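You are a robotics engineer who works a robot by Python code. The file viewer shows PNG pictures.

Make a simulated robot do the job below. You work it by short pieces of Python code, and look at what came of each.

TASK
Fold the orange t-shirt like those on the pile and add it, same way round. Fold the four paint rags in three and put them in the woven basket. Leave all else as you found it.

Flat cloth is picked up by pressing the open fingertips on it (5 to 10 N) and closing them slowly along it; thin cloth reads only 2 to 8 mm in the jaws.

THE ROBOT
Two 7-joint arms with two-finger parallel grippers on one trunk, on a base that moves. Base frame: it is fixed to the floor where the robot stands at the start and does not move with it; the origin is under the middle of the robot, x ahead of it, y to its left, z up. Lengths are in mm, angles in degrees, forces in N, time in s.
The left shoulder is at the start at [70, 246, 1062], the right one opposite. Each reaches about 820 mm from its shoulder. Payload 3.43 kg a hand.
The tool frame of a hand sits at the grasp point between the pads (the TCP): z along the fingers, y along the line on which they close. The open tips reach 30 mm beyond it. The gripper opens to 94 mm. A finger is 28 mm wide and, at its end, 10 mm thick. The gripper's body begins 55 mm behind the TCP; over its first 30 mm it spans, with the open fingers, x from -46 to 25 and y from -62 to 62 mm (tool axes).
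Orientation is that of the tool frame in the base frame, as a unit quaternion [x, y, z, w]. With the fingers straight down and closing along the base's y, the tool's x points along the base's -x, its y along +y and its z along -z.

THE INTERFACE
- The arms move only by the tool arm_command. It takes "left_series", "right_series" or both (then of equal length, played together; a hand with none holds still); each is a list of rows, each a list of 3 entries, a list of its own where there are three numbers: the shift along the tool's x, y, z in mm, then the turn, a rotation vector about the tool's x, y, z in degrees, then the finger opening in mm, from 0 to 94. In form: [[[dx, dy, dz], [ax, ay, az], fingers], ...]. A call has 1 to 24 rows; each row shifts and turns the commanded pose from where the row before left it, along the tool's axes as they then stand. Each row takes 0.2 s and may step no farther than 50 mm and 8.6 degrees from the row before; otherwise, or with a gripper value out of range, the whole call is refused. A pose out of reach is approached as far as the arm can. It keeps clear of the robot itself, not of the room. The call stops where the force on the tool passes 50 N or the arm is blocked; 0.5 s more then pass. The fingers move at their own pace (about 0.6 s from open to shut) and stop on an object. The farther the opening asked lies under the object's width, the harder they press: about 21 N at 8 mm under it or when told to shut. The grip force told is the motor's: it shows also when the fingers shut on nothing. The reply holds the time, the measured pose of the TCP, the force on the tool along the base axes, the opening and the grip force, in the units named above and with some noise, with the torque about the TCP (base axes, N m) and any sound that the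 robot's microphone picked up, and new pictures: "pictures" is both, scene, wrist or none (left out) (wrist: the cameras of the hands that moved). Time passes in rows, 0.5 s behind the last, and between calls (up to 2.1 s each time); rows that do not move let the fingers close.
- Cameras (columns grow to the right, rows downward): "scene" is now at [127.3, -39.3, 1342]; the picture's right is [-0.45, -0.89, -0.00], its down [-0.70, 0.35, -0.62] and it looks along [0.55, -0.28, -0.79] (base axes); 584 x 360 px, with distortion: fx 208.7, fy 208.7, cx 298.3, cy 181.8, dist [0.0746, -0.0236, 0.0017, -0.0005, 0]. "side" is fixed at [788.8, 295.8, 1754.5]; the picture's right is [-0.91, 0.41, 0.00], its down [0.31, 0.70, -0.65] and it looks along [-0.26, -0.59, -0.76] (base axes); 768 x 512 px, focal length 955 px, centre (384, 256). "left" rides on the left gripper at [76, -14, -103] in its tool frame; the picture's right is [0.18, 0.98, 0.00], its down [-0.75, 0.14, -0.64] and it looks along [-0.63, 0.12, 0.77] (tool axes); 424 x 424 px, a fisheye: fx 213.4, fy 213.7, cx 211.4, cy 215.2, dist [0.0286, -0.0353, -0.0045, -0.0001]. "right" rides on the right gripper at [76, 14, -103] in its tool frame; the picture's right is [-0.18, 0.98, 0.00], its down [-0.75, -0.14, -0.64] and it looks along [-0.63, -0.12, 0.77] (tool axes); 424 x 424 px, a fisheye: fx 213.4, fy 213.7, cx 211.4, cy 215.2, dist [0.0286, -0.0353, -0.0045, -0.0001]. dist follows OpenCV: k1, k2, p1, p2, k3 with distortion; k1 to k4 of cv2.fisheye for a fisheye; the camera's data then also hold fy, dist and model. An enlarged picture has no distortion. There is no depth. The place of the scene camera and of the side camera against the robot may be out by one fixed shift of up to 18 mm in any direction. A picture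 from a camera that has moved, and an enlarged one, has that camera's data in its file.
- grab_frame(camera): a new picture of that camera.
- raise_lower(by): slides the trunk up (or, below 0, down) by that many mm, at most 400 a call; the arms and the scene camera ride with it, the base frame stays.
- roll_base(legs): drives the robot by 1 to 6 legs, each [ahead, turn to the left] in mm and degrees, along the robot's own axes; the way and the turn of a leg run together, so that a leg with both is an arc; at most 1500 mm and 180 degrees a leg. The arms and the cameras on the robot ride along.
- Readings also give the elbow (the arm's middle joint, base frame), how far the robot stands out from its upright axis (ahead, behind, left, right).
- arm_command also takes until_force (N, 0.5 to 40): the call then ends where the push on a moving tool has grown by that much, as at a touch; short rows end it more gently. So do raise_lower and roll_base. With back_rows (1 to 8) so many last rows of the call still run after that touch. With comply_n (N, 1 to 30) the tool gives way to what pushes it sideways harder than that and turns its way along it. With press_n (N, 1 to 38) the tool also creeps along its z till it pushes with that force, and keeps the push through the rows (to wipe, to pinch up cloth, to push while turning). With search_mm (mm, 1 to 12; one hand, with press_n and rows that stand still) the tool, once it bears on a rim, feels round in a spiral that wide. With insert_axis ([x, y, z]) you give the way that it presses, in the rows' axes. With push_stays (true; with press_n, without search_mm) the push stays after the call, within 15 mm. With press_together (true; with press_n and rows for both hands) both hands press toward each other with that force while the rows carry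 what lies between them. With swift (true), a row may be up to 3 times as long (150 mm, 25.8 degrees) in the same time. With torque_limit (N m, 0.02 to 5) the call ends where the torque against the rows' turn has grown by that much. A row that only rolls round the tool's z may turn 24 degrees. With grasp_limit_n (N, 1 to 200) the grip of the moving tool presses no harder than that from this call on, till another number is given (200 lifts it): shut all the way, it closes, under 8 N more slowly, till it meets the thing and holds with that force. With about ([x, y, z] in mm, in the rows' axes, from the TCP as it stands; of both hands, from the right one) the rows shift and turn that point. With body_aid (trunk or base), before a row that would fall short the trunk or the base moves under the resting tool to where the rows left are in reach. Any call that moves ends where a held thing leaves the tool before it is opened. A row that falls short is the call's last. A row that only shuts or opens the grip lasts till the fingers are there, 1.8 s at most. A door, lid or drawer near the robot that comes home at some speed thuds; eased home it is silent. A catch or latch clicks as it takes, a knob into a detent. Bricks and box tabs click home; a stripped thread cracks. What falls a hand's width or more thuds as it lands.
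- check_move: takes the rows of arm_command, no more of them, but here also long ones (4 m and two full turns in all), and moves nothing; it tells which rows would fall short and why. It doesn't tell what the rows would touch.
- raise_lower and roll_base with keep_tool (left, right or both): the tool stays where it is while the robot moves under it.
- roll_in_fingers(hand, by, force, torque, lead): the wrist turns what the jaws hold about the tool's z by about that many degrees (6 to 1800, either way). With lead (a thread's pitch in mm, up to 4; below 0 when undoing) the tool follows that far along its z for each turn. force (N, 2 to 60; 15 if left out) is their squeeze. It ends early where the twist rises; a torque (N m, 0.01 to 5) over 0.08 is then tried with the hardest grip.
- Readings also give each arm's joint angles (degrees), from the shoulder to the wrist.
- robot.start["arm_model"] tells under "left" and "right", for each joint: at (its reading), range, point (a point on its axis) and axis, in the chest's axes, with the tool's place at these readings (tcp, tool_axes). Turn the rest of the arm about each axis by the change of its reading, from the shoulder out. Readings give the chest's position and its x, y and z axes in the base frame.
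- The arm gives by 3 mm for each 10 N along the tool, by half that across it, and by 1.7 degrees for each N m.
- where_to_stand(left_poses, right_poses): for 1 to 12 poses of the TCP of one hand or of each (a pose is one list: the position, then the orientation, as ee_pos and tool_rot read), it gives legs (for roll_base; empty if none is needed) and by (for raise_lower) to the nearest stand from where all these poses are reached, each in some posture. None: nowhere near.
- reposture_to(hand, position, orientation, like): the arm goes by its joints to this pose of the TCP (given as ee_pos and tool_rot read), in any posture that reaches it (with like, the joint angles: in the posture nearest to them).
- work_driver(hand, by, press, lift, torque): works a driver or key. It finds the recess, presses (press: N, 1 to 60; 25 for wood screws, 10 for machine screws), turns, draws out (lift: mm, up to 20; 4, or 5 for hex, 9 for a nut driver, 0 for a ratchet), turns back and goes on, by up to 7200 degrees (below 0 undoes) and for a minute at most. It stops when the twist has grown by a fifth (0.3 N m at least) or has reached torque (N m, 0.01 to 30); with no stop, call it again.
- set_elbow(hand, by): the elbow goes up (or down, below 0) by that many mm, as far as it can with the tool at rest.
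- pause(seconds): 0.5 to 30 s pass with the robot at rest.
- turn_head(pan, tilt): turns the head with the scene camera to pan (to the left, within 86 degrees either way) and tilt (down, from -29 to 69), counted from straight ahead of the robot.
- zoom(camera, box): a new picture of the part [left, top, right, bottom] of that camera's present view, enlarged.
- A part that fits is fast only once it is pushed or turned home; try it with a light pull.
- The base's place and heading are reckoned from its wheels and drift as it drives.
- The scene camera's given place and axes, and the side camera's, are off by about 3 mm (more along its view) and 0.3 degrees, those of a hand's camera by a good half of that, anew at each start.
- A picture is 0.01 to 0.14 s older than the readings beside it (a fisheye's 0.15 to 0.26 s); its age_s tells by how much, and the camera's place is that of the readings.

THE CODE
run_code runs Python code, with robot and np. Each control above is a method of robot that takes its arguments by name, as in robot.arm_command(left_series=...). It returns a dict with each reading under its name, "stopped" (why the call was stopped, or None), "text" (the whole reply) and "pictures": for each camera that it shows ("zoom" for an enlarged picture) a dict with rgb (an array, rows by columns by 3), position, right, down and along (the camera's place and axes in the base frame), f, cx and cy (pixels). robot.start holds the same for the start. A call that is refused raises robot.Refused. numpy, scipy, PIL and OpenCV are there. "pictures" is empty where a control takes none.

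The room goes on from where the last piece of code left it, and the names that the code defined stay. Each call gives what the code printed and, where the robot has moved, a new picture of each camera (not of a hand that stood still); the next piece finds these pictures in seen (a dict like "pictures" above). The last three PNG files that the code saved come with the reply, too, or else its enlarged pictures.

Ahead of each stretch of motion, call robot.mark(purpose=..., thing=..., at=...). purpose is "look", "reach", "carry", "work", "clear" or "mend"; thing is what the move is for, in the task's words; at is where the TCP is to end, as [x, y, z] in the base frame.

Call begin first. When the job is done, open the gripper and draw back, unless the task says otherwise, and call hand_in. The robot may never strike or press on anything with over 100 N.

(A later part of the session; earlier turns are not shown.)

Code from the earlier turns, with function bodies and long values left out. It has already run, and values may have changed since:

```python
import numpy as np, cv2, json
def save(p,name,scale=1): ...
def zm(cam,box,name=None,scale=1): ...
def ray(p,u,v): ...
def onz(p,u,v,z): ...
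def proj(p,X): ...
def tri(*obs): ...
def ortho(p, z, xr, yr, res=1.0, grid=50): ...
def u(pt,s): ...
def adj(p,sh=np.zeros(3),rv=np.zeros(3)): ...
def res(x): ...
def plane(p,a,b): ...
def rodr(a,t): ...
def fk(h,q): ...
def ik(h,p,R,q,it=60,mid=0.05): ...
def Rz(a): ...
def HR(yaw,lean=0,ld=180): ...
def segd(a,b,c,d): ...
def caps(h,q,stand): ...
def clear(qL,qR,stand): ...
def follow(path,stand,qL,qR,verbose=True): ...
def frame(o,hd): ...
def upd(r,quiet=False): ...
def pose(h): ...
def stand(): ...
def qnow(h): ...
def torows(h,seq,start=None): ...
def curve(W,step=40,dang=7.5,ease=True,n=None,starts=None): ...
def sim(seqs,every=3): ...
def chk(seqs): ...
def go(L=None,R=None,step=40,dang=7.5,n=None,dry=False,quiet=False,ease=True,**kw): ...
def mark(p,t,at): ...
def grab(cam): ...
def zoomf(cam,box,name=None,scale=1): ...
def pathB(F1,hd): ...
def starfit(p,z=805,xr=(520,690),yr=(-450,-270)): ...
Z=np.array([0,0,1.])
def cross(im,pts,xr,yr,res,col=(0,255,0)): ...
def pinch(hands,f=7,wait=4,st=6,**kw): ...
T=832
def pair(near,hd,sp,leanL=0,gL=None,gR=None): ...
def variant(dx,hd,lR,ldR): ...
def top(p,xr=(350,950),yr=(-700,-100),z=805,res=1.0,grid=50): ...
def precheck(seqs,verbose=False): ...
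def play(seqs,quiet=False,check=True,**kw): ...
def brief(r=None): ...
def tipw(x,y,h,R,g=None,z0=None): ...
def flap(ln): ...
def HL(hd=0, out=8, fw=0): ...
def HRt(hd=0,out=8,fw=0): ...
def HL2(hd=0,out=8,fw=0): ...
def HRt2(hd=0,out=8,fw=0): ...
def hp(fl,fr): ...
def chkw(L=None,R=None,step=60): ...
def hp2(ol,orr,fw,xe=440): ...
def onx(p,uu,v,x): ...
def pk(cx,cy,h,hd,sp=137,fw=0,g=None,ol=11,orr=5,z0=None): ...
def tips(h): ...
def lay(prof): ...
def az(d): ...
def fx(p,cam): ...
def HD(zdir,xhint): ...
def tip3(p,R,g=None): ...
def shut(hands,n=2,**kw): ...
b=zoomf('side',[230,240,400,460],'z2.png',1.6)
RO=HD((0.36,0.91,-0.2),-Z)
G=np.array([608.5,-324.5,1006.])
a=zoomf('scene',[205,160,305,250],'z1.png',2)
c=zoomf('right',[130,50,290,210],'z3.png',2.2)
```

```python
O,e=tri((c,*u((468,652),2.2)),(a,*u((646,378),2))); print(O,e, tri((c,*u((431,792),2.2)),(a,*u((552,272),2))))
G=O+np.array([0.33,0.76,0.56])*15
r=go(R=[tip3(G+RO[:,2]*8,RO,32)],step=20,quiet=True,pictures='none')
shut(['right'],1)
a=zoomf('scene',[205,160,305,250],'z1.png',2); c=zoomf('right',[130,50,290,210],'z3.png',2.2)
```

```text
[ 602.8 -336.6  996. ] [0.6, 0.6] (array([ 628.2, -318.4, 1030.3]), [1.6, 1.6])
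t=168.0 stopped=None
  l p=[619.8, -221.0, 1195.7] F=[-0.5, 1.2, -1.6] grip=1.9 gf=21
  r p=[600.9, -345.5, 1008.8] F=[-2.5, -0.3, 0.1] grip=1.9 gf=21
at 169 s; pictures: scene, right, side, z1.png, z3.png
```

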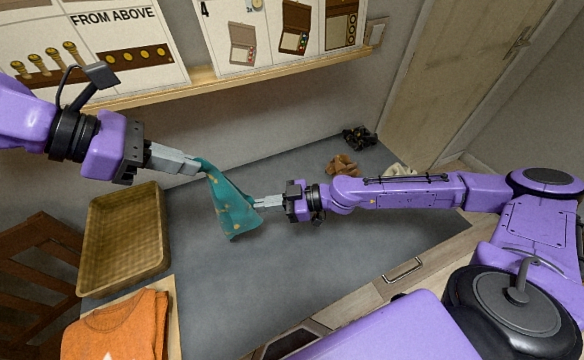

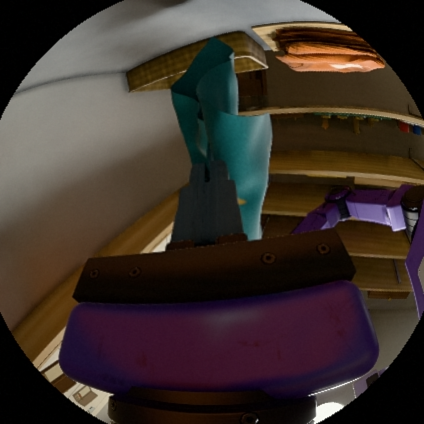

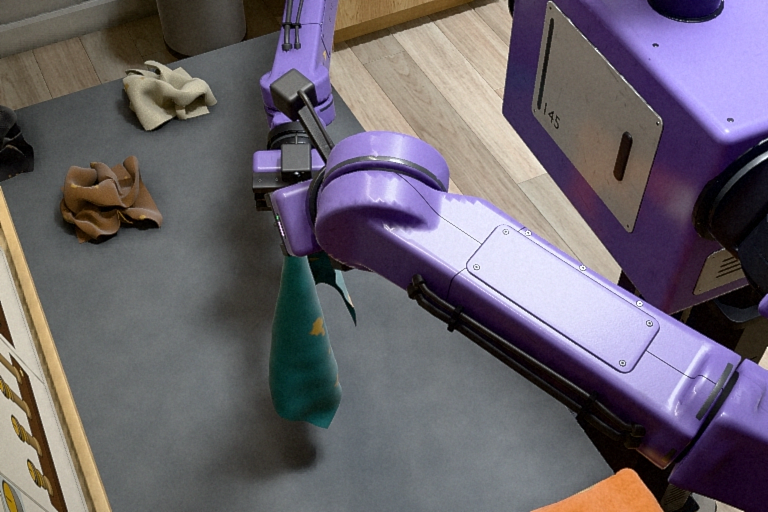

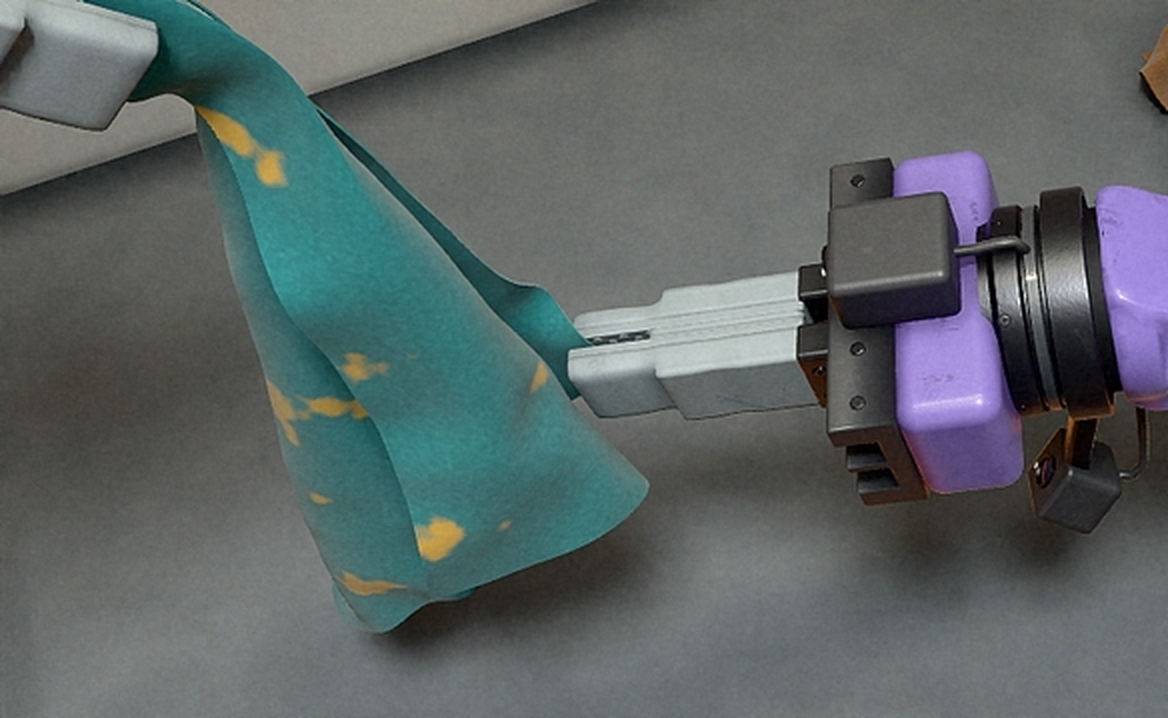

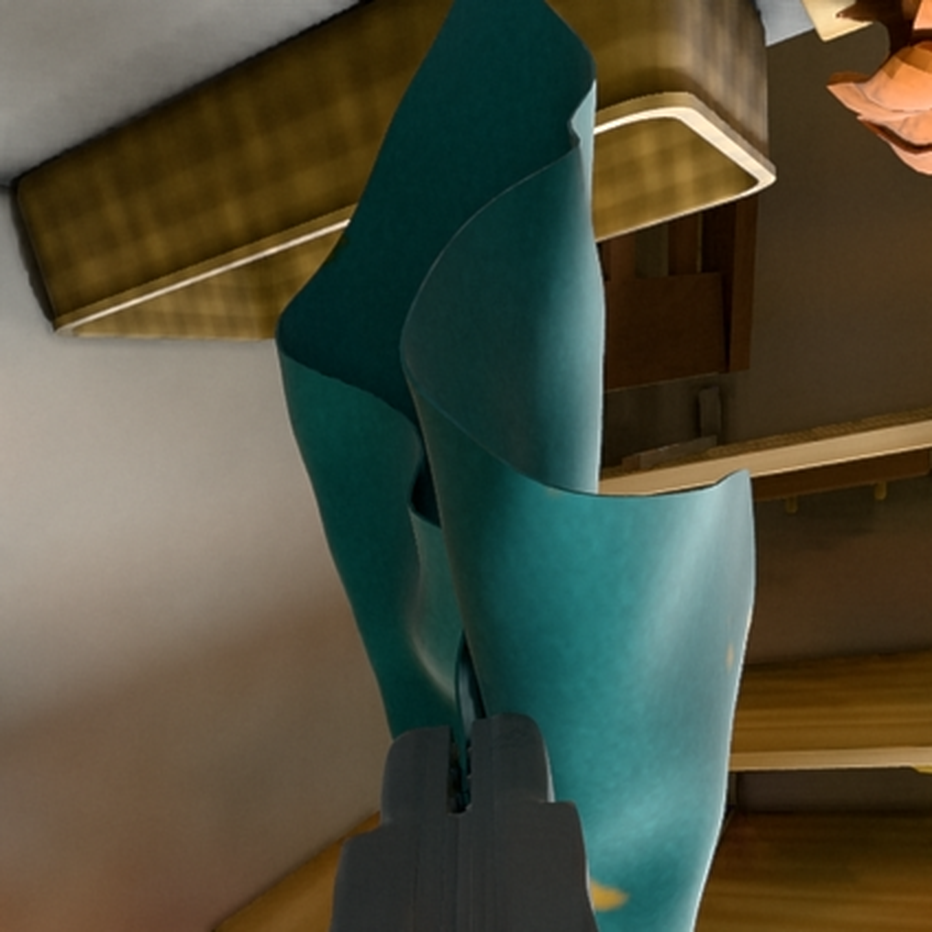

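```python
def pr2(cx,cy,h,sp,hd=2,out=18,fw=0,g=None,z0=None,outL=None):
    c=np.array([-np.sin(np.radians(hd)),np.cos(np.radians(hd))])*sp/2
    return tipw(cx+c[0],cy+c[1],h,HL2(hd,out if outL is None else outL,fw),g,z0),tipw(cx-c[0],cy-c[1],h,HRt(hd,out,fw),g,z0)
W=[(tip3((660,-225,1160),HR(90,35,90)),tip3((655,-385,1060),HR(80,55,-100))),pr2(735,-310,325,198,2,20,-6)]
mark('work','teal paint rag',W[-1][1][0])
r=go(L=[w[0] for w in W],R=[w[1] for w in W],step=32)
print(clear(qnow('left'),qnow('right'),stand()))
a=zoomf('scene',[170,80,330,260],'z1.png',2); b=zoomf('side',[40,60,400,420],'z2.png',1.5)
```

```text
t=171.3 stopped=None
  l p=[728.1, -200.7, 1155.8] F=[-0.8, 0.5, -1.1] grip=1.9 gf=21
  r p=[735.6, -419.5, 1155.5] F=[-1.0, -0.4, -1.2] grip=1.9 gf=21
{'arms': 148, 'shelf': 45, 'wall': 155, 'table': 310, 'body': 264}
at 172 s; pictures: scene, right, left, side, z1.png, z2.png
```

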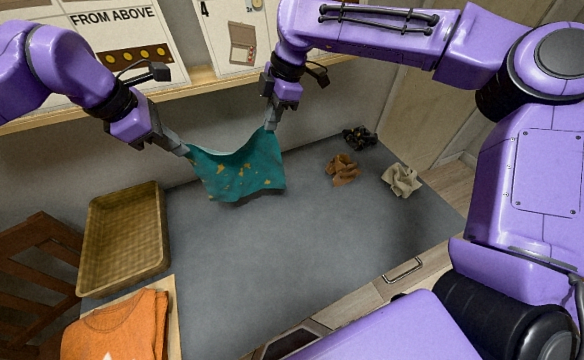

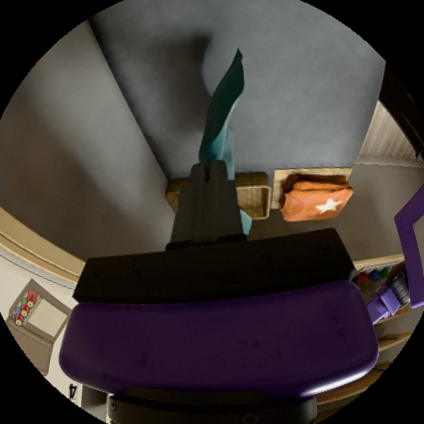

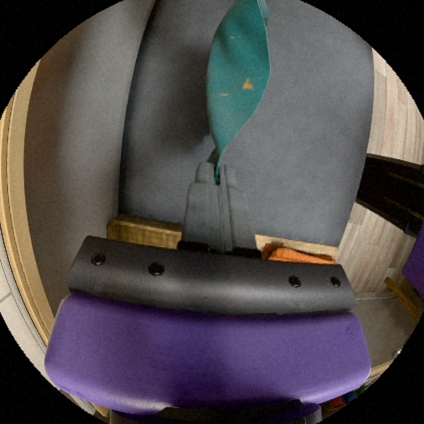

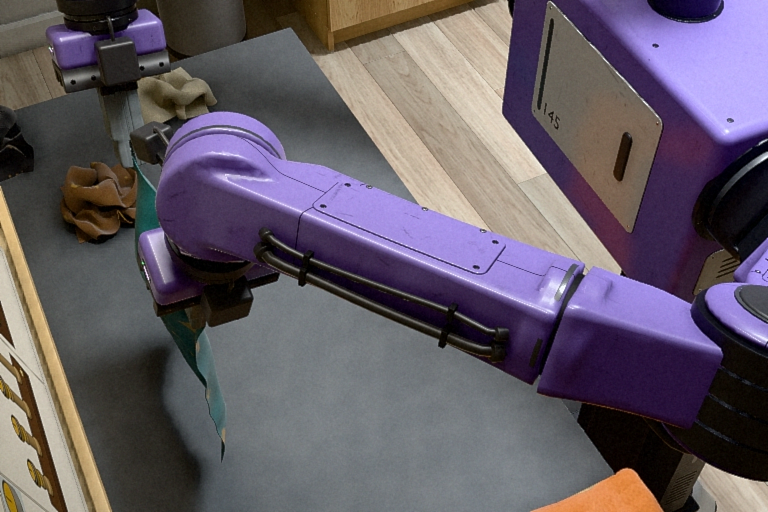

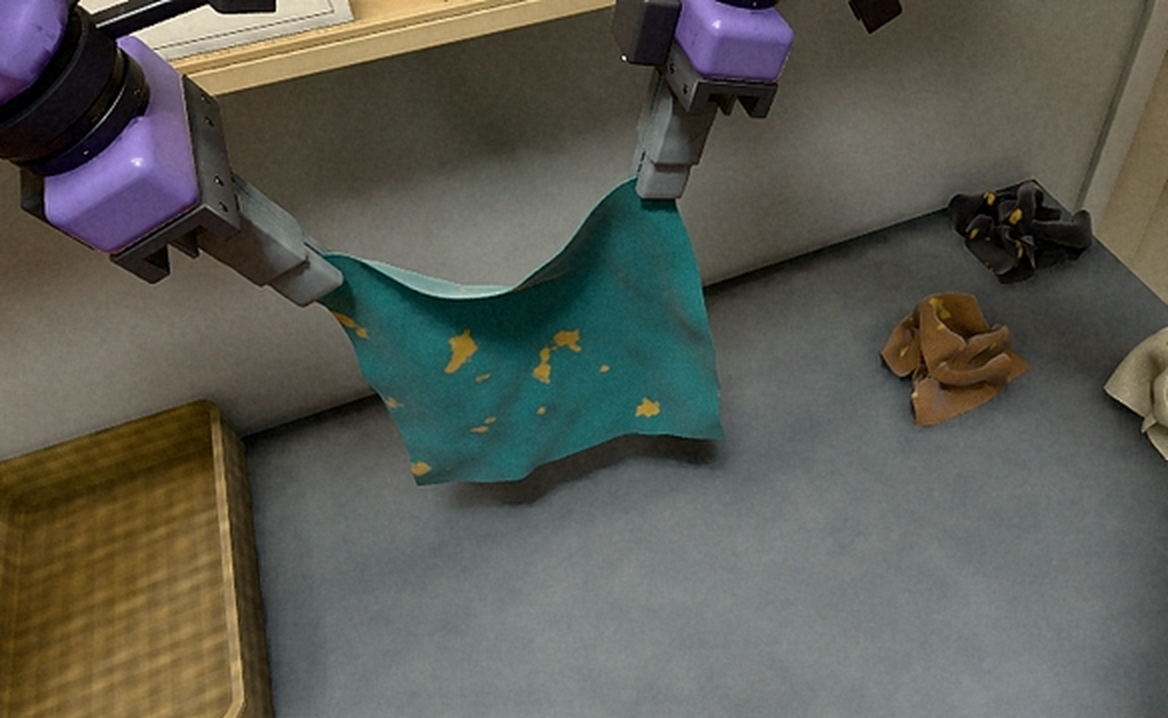

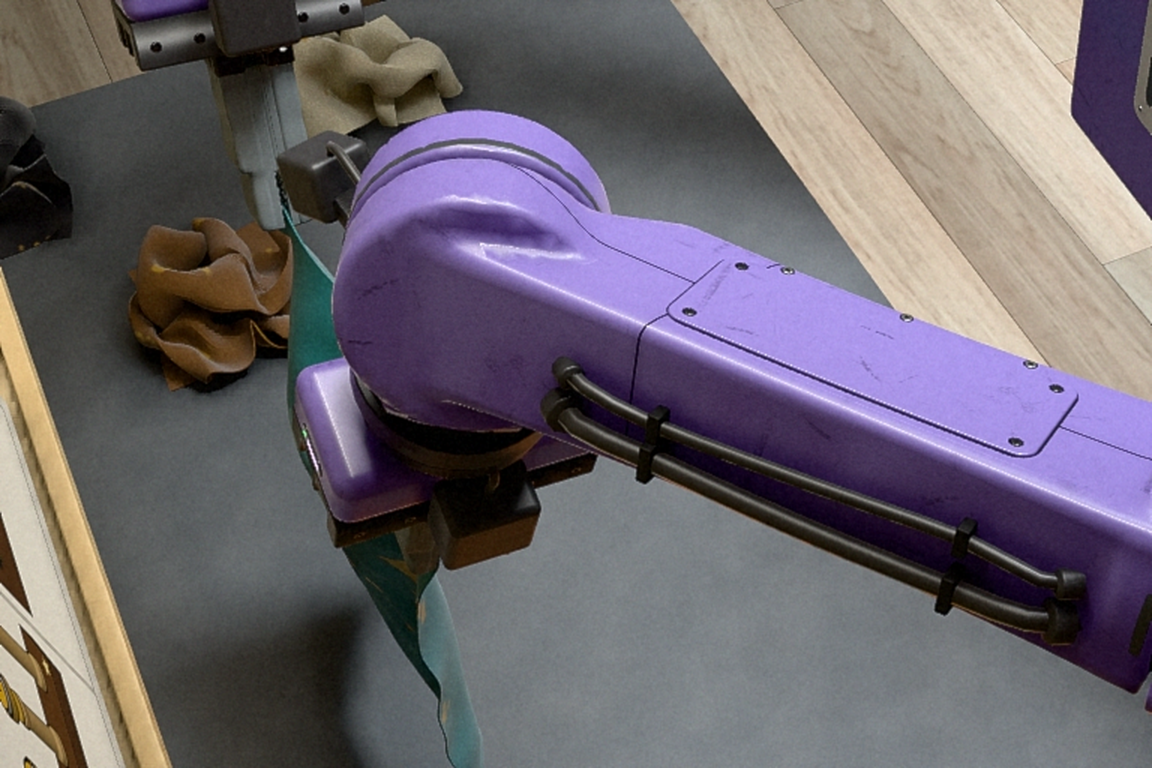

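```python
S={k:fx(v,k) for k,v in seen.items()}
BL,e1=tri((a,*u((416,484),2)),(S['side'],222,461)); BR,e2=tri((a,*u((724,439),2)),(S['right'],239,48))
print(BL,e1,BR,e2,np.linalg.norm(BL-BR),tips('left'),tips('right'))
print('sag',tri((a,*u((495,297),2)),(S['left'],270,68)))
```

```text
[ 742.8 -195.7  911.7] [1.4, 1.4] [ 703.7 -431.4  892.4] [0.9, 0.9] 239.69937421695533 [ 731.47830345 -210.65554363 1127.70241618] [ 738.21756472 -409.12996709 1127.47125097]
sag (array([ 703.6, -302.6, 1109.4]), [4.5, 4.5])
at 172 s; pictures: none, as the robot has not moved
```

```python
W=[pr2(745,-308,262,222,2,18,-6),pr2(735,-308,228,222,2,18,-6),pr2(700,-309,205,222,2,16,-4),pr2(640,-311,155,222,2,14,0),pr2(575,-313,85,222,2,12,0),pr2(530,-315,32,222,2,10,0),pr2(510,-316,14,222,2,10,0)]
mark('work','teal paint rag',W[-1][1][0])
r=go(L=[w[0] for w in W],R=[w[1] for w in W],step=26)
a=zoomf('scene',[170,150,350,310],'z1.png',2)
save(np.hstack([top(q,(450,850),(-500,-130),805,.7,20) for q in(a,grab('side'))]),'o1.png')
save(np.hstack([top(q,(450,850),(-500,-130),805,.7,20) for q in(grab('left'),grab('right'))]),'o2.png')
```

```text
t=176.1 stopped=None
  l p=[505.8, -200.3, 846.0] F=[0.1, 0.1, -0.8] grip=1.9 gf=21
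  r p=[514.2, -431.7, 845.3] F=[0.2, 0.1, 0.2] grip=1.9 gf=22
at 176 s; pictures: scene, right, left, side, z1.png, o1.png, o2.png
```

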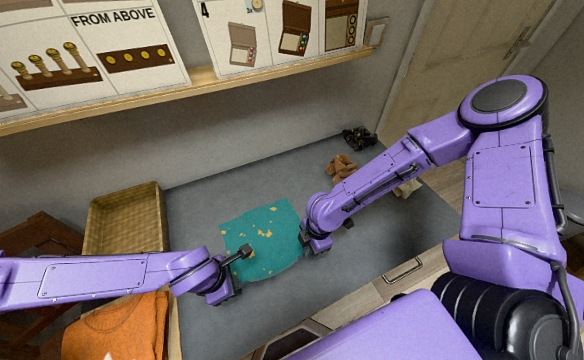

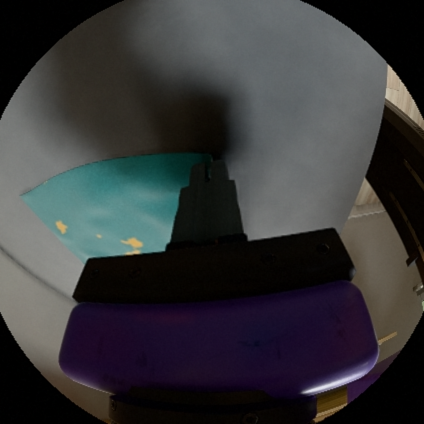

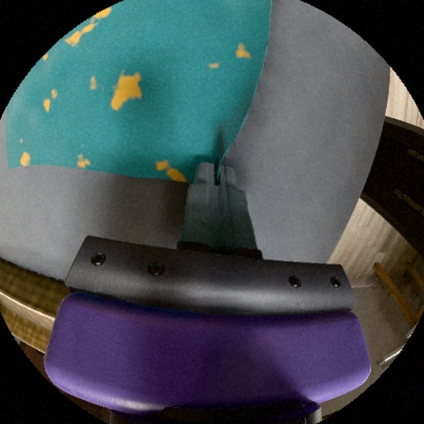

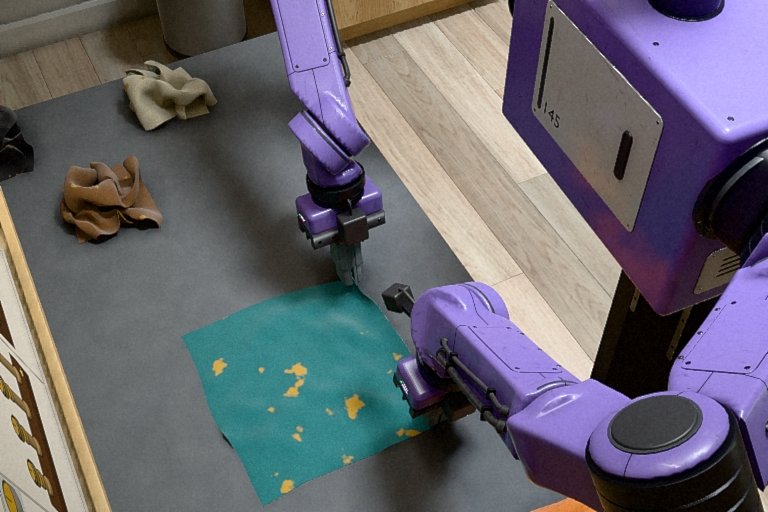

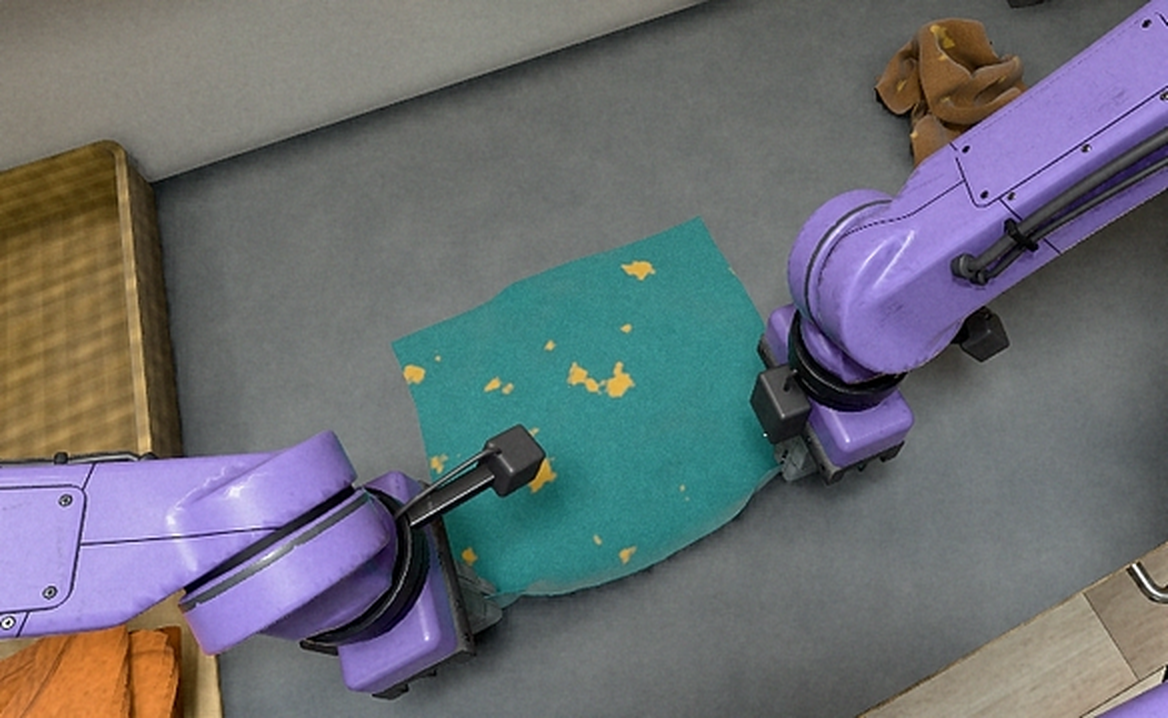

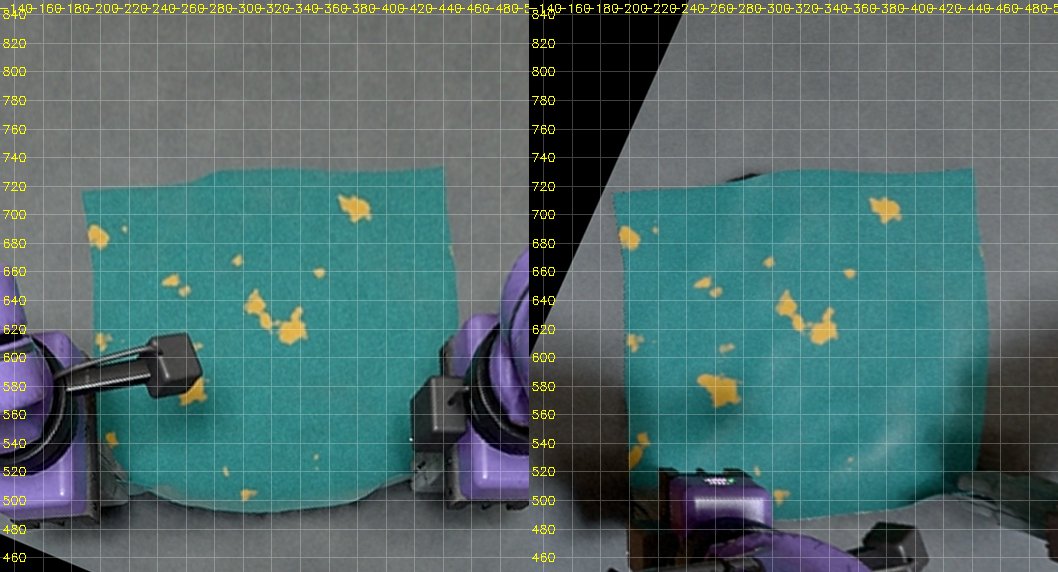

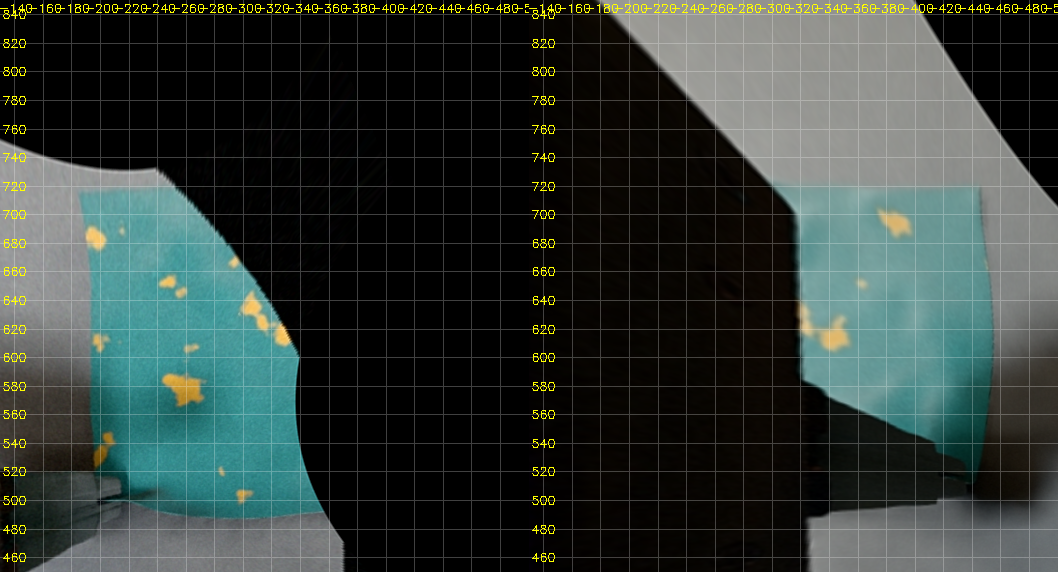

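```python
W=[pr2(520,-316,36,224,3,10,4),pr2(552,-314,50,226,3,10,14),pr2(586,-312,34,228,3,10,25),pr2(606,-311,13,228,3.5,10,32)]
mark('work','teal paint rag',W[-1][1][0])
r=go(L=[w[0] for w in W],R=[w[1] for w in W],step=20,dang=6)
a=zoomf('scene',[190,170,330,300],'z1.png',2)
save(np.hstack([top(q,(450,850),(-500,-130),808,.7,20) for q in(a,grab('side'))]),'o1.png')
```

```text
t=178.5 stopped=None
  l p=[613.8, -190.7, 840.3] F=[-0.1, -0.8, -0.1] grip=1.9 gf=21
  r p=[628.7, -430.0, 840.3] F=[-0.7, -0.4, 1.2] grip=1.9 gf=21
at 178 s; pictures: scene, right, left, side, z1.png, o1.png
```

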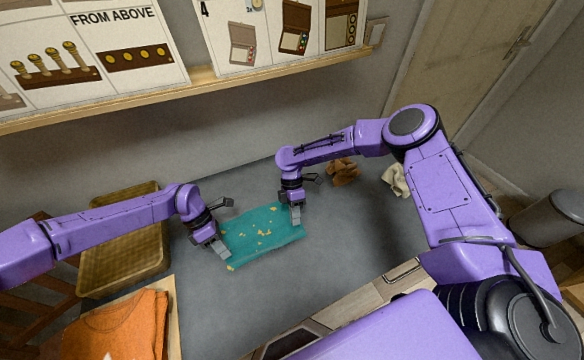

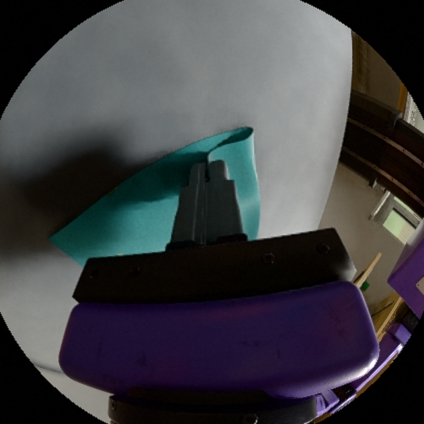

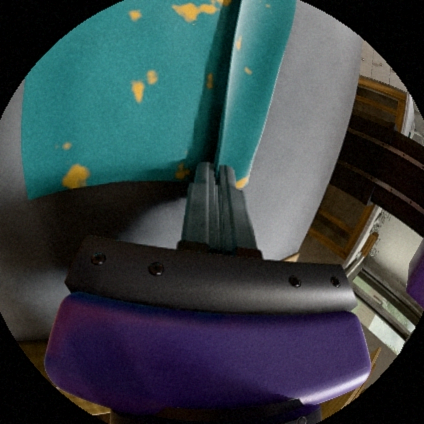

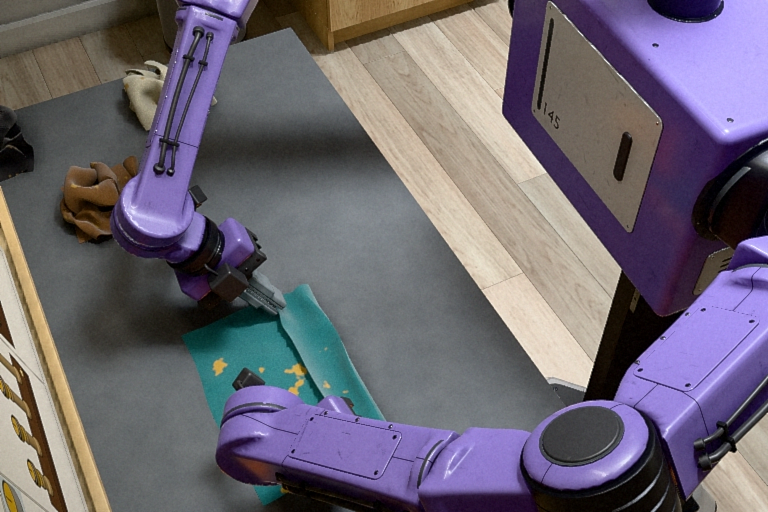

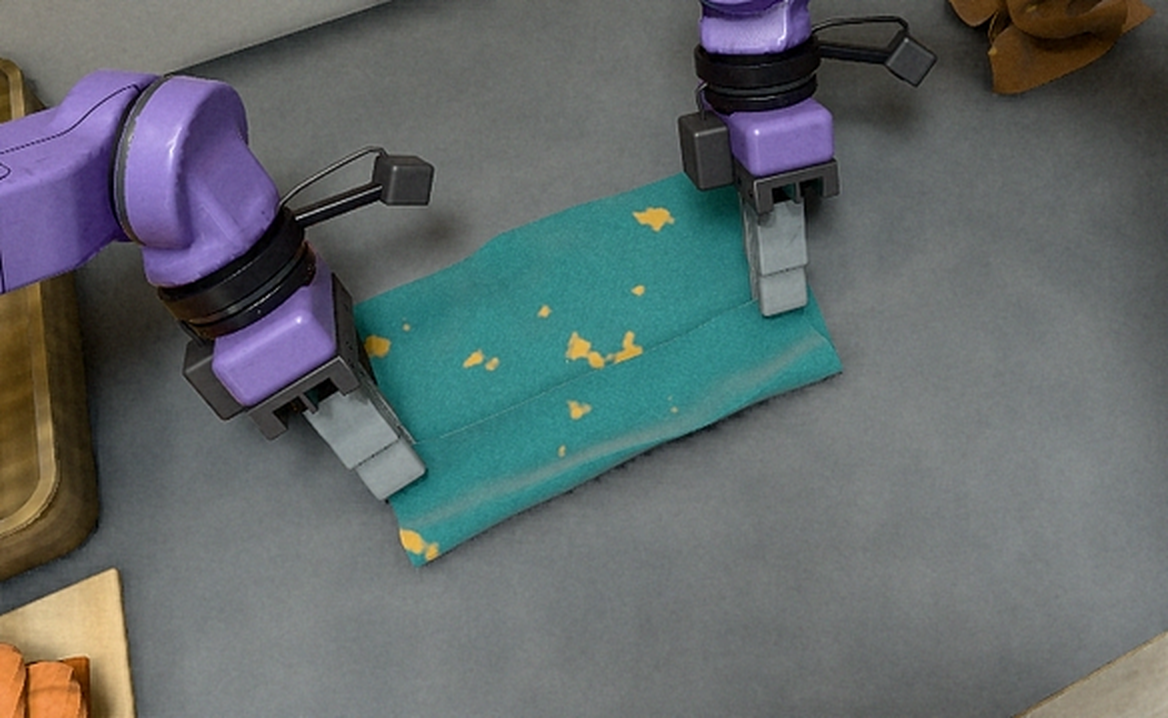

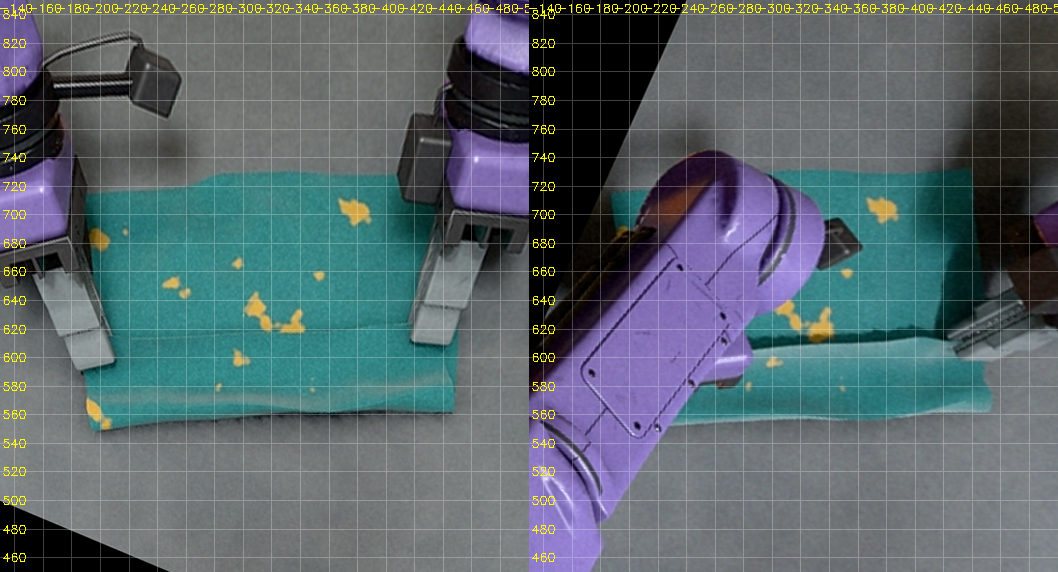

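```python
mark('clear','teal paint rag',(640,-430,860))
W=[pr2(610,-311,15,228,3.5,10,32,14),pr2(628,-310,19,230,3.5,10,32,20),pr2(638,-310,40,226,3.5,9,24,26)]
r=go(L=[w[0] for w in W],R=[w[1] for w in W],step=14,quiet=True,pictures='none')
mark('reach','teal paint rag',(580,-420,T))
W=[pr2(574,-320,45,196,3,4,0,42)]
r=go(L=[w[0] for w in W],R=[w[1] for w in W],step=30)
a=zoomf('scene',[190,170,330,300],'z1.png',2)
save(np.hstack([top(q,(500,780),(-480,-160),808,.5,20) for q in(a,grab('side'))]),'o1.png')
save(np.hstack([top(q,(500,780),(-480,-160),808,.5,20) for q in(grab('left'),grab('right'))]),'o2.png')
```

```text
t=182.0 stopped=None
  l p=[568.5, -220.2, 877.5] F=[-0.2, -0.1, -0.5] grip=43.1 gf=0
  r p=[579.0, -419.6, 876.7] F=[0.2, -0.3, 0.1] grip=40.9 gf=0
at 182 s; pictures: scene, right, left, side, z1.png, o1.png, o2.png
```

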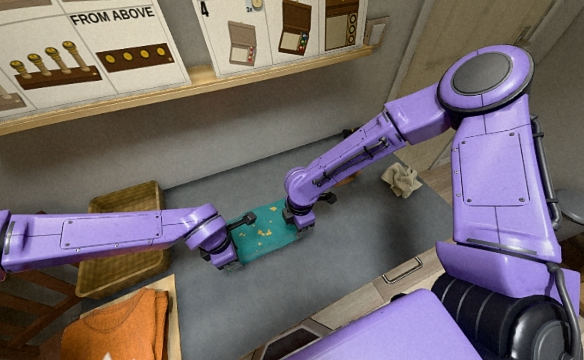

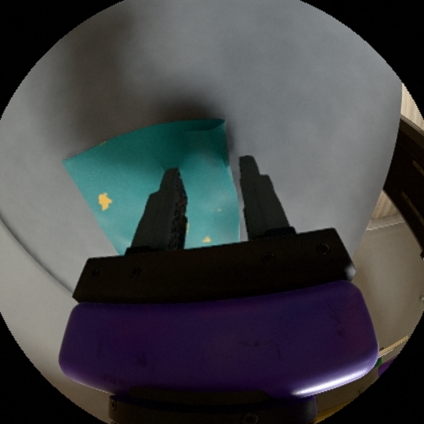

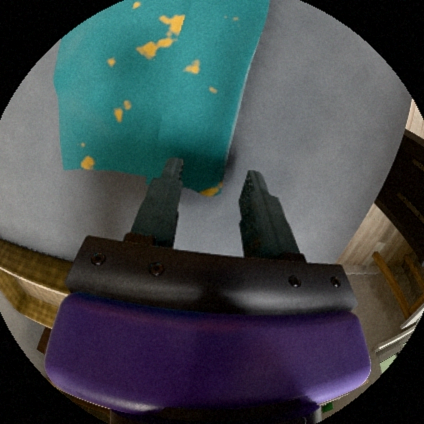

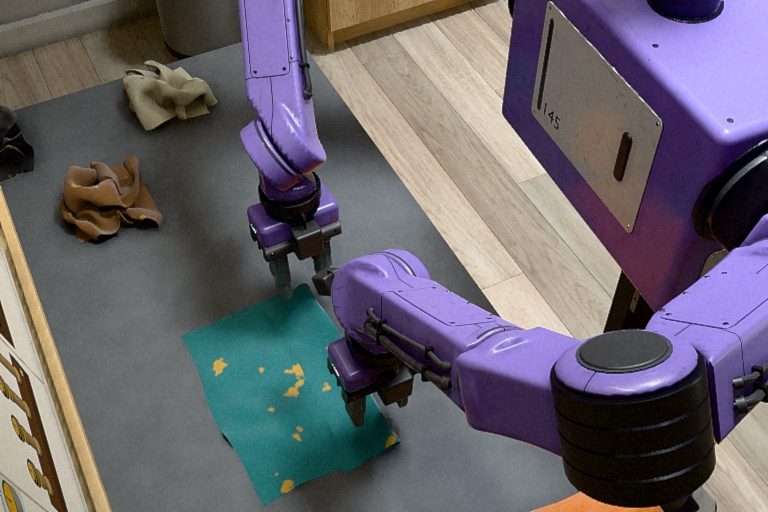

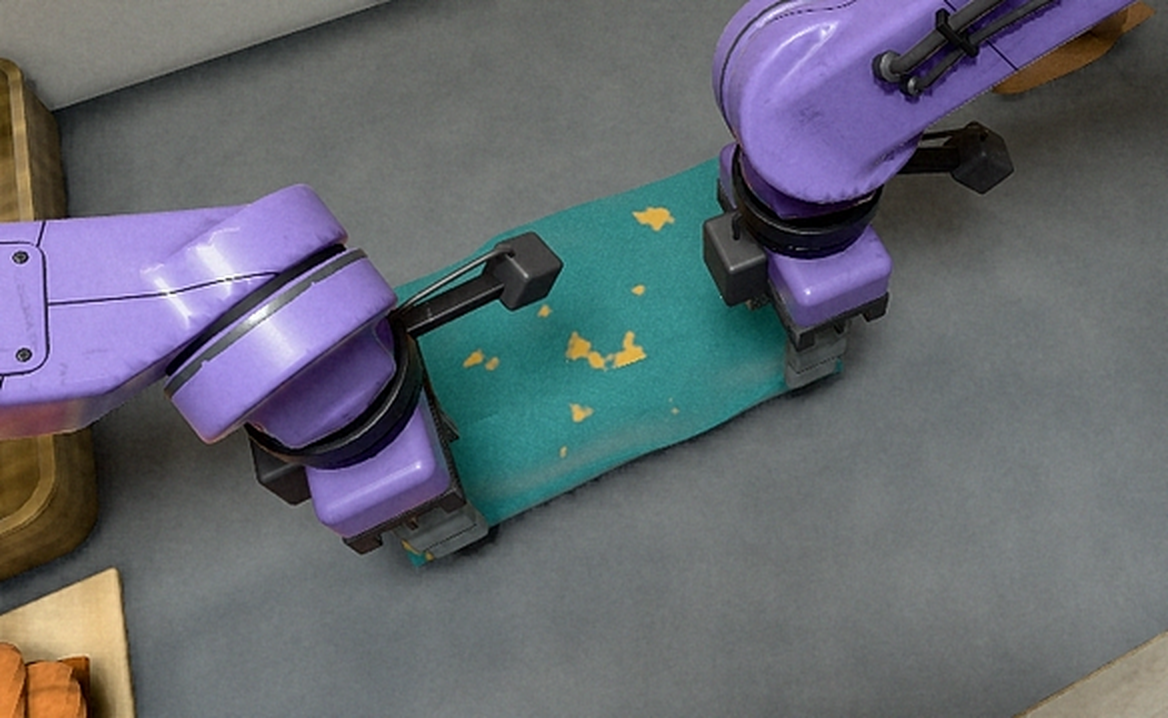

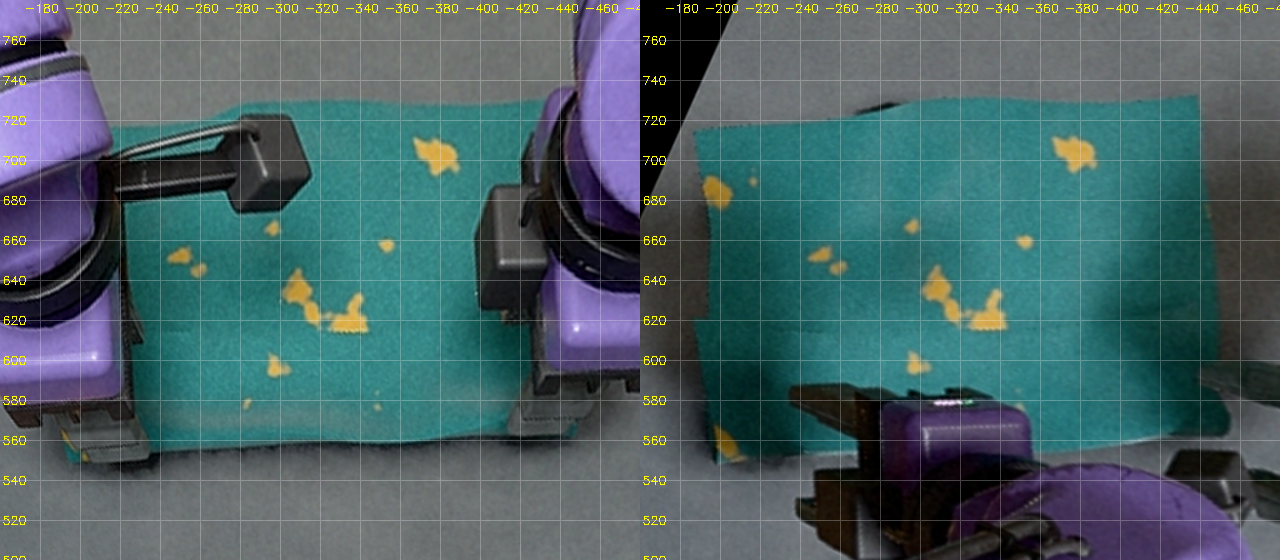

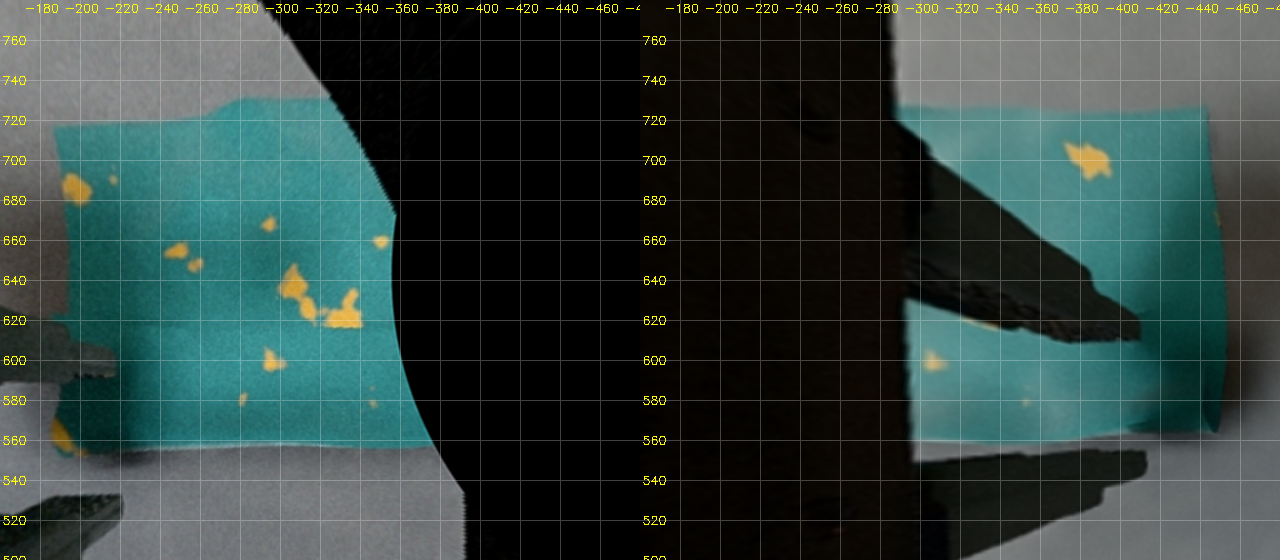

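```python
r=go(L=[tipw(571,-222,8,HL2(3,2),42)],R=[tipw(582,-418,8,HRt(3,2),42)],step=20,quiet=True,pictures='none')
r=pinch(['left','right'],f=8,wait=2)
a=zoomf('right',[150,100,290,240],'z1.png',2); b=zoomf('left',[140,60,310,230],'z2.png',2)
save(np.hstack([top(q,(500,780),(-480,-160),806,.5,20) for q in(zoomf('scene',[190,170,330,300]),grab('side'))]),'o1.png')
```

```text
t=190.7 stopped=None
  l p=[569.4, -221.4, 832.3] F=[-2.4, -1.2, 7.5] grip=2.8 gf=3
  r p=[581.8, -418.1, 831.5] F=[0.3, -0.4, 7.8] grip=3.1 gf=5
at 191 s; pictures: scene, right, left, side, z1.png, z2.png, o1.png
```

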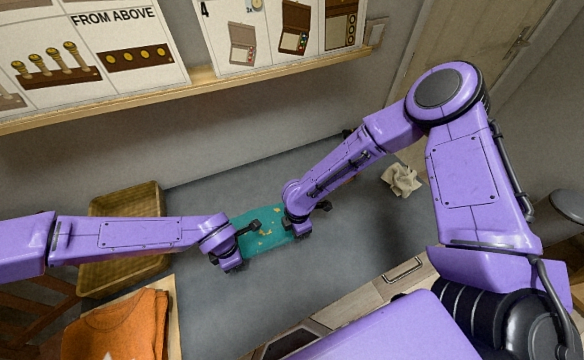

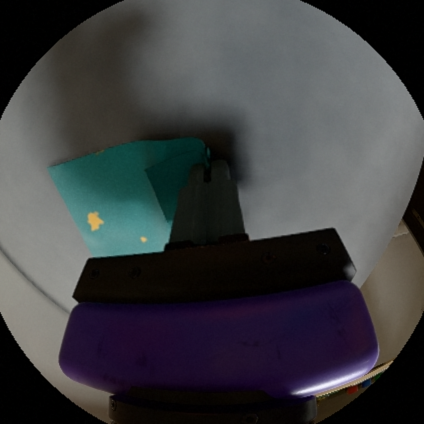

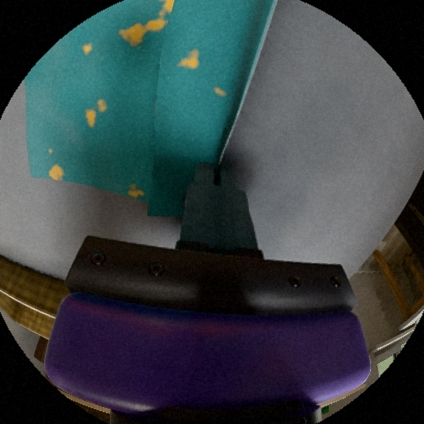

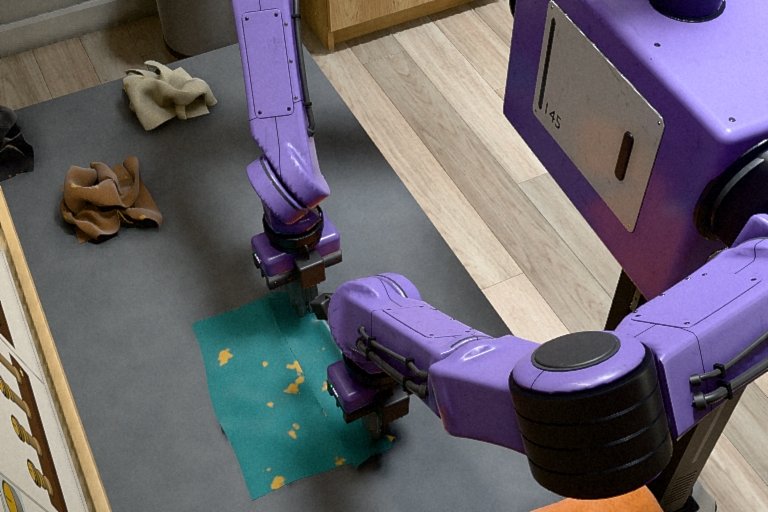

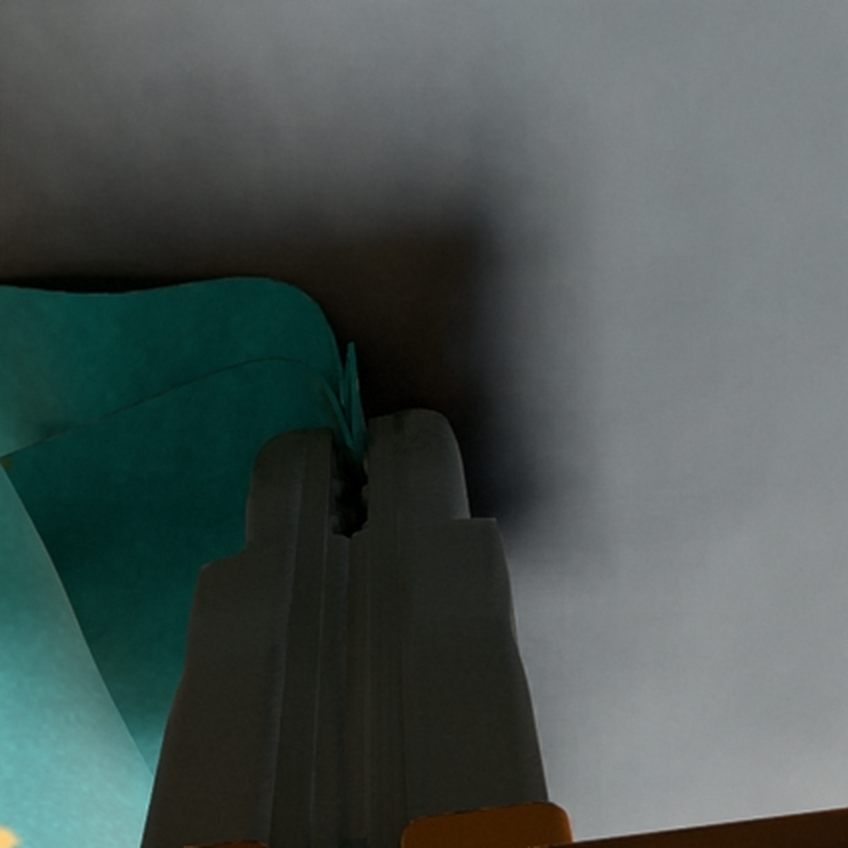

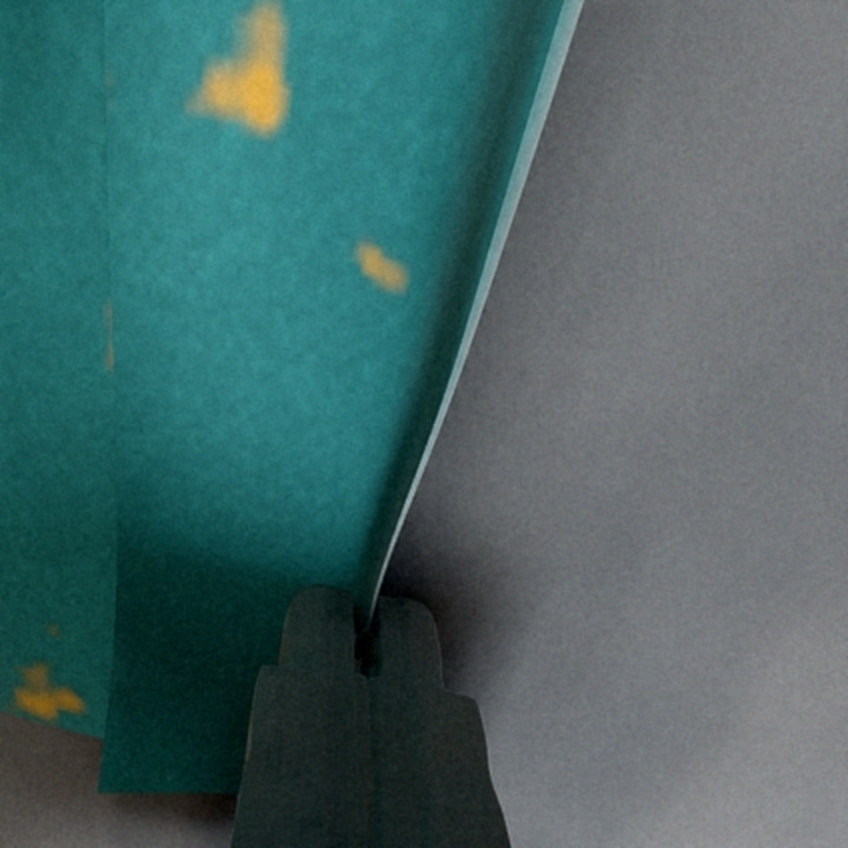

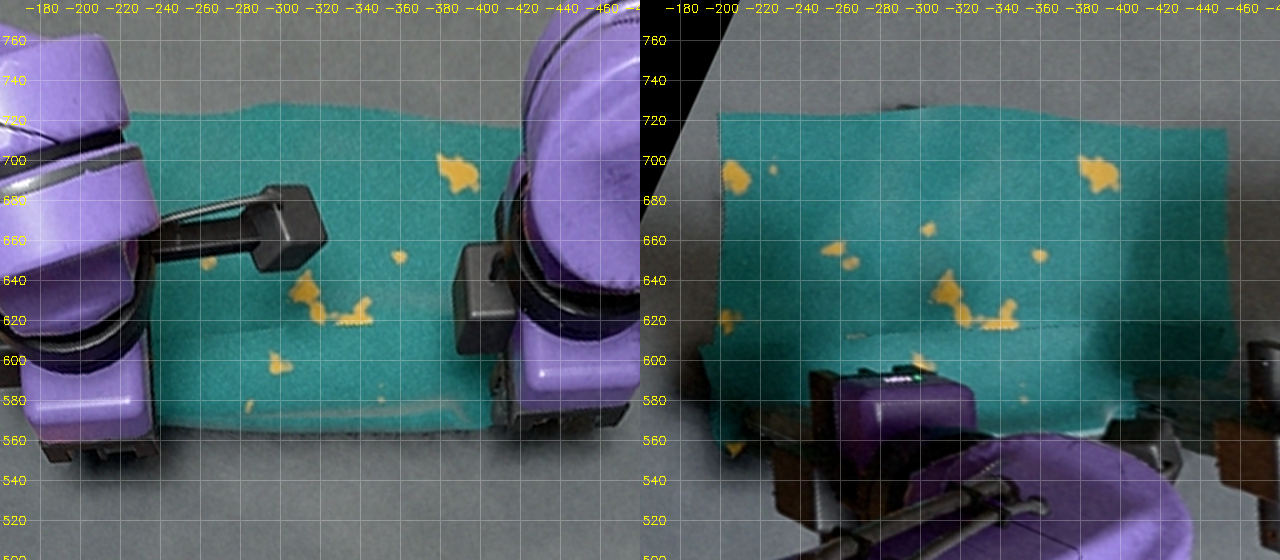

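```python
def arc2(p0,p1,hs,fr,Rs,hand):
    return [tipw(p0[0]+(p1[0]-p0[0])*f,p0[1]+(p1[1]-p0[1])*f,h,R_) for f,h,R_ in zip(fr,hs,Rs)]
fr=[0.12,0.5,0.85,1]; fws=[3,14,26,32]
Lw=arc2((569,-222),(707,-226),[36,62,38,15],fr,[HL2(3-5*f,2,w) for f,w in zip(fr,fws)],'left')
Rw=arc2((582,-418),(697,-422),[32,54,34,15],fr,[HRt(3-5*f,2,w) for f,w in zip(fr,fws)],'right')
mark('work','teal paint rag',Rw[-1][0])
r=go(L=Lw,R=Rw,step=20,dang=6)
print(clear(qnow('left'),qnow('right'),stand()))
a=zoomf('scene',[190,170,330,300],'z1.png',2)
save(np.hstack([top(q,(540,820),(-480,-160),808,.5,20) for q in(a,grab('side'))]),'o1.png')
```

```text
t=193.8 stopped=None
  l p=[724.4, -226.0, 839.7] F=[-0.1, -1.5, 2.0] grip=2.2 gf=3
  r p=[712.4, -424.0, 838.9] F=[-0.4, -0.2, 1.1] grip=2.8 gf=6
{'arms': 60, 'shelf': 127, 'wall': 78, 'table': 145, 'body': 174}
at 194 s; pictures: scene, right, left, side, z1.png, o1.png
```

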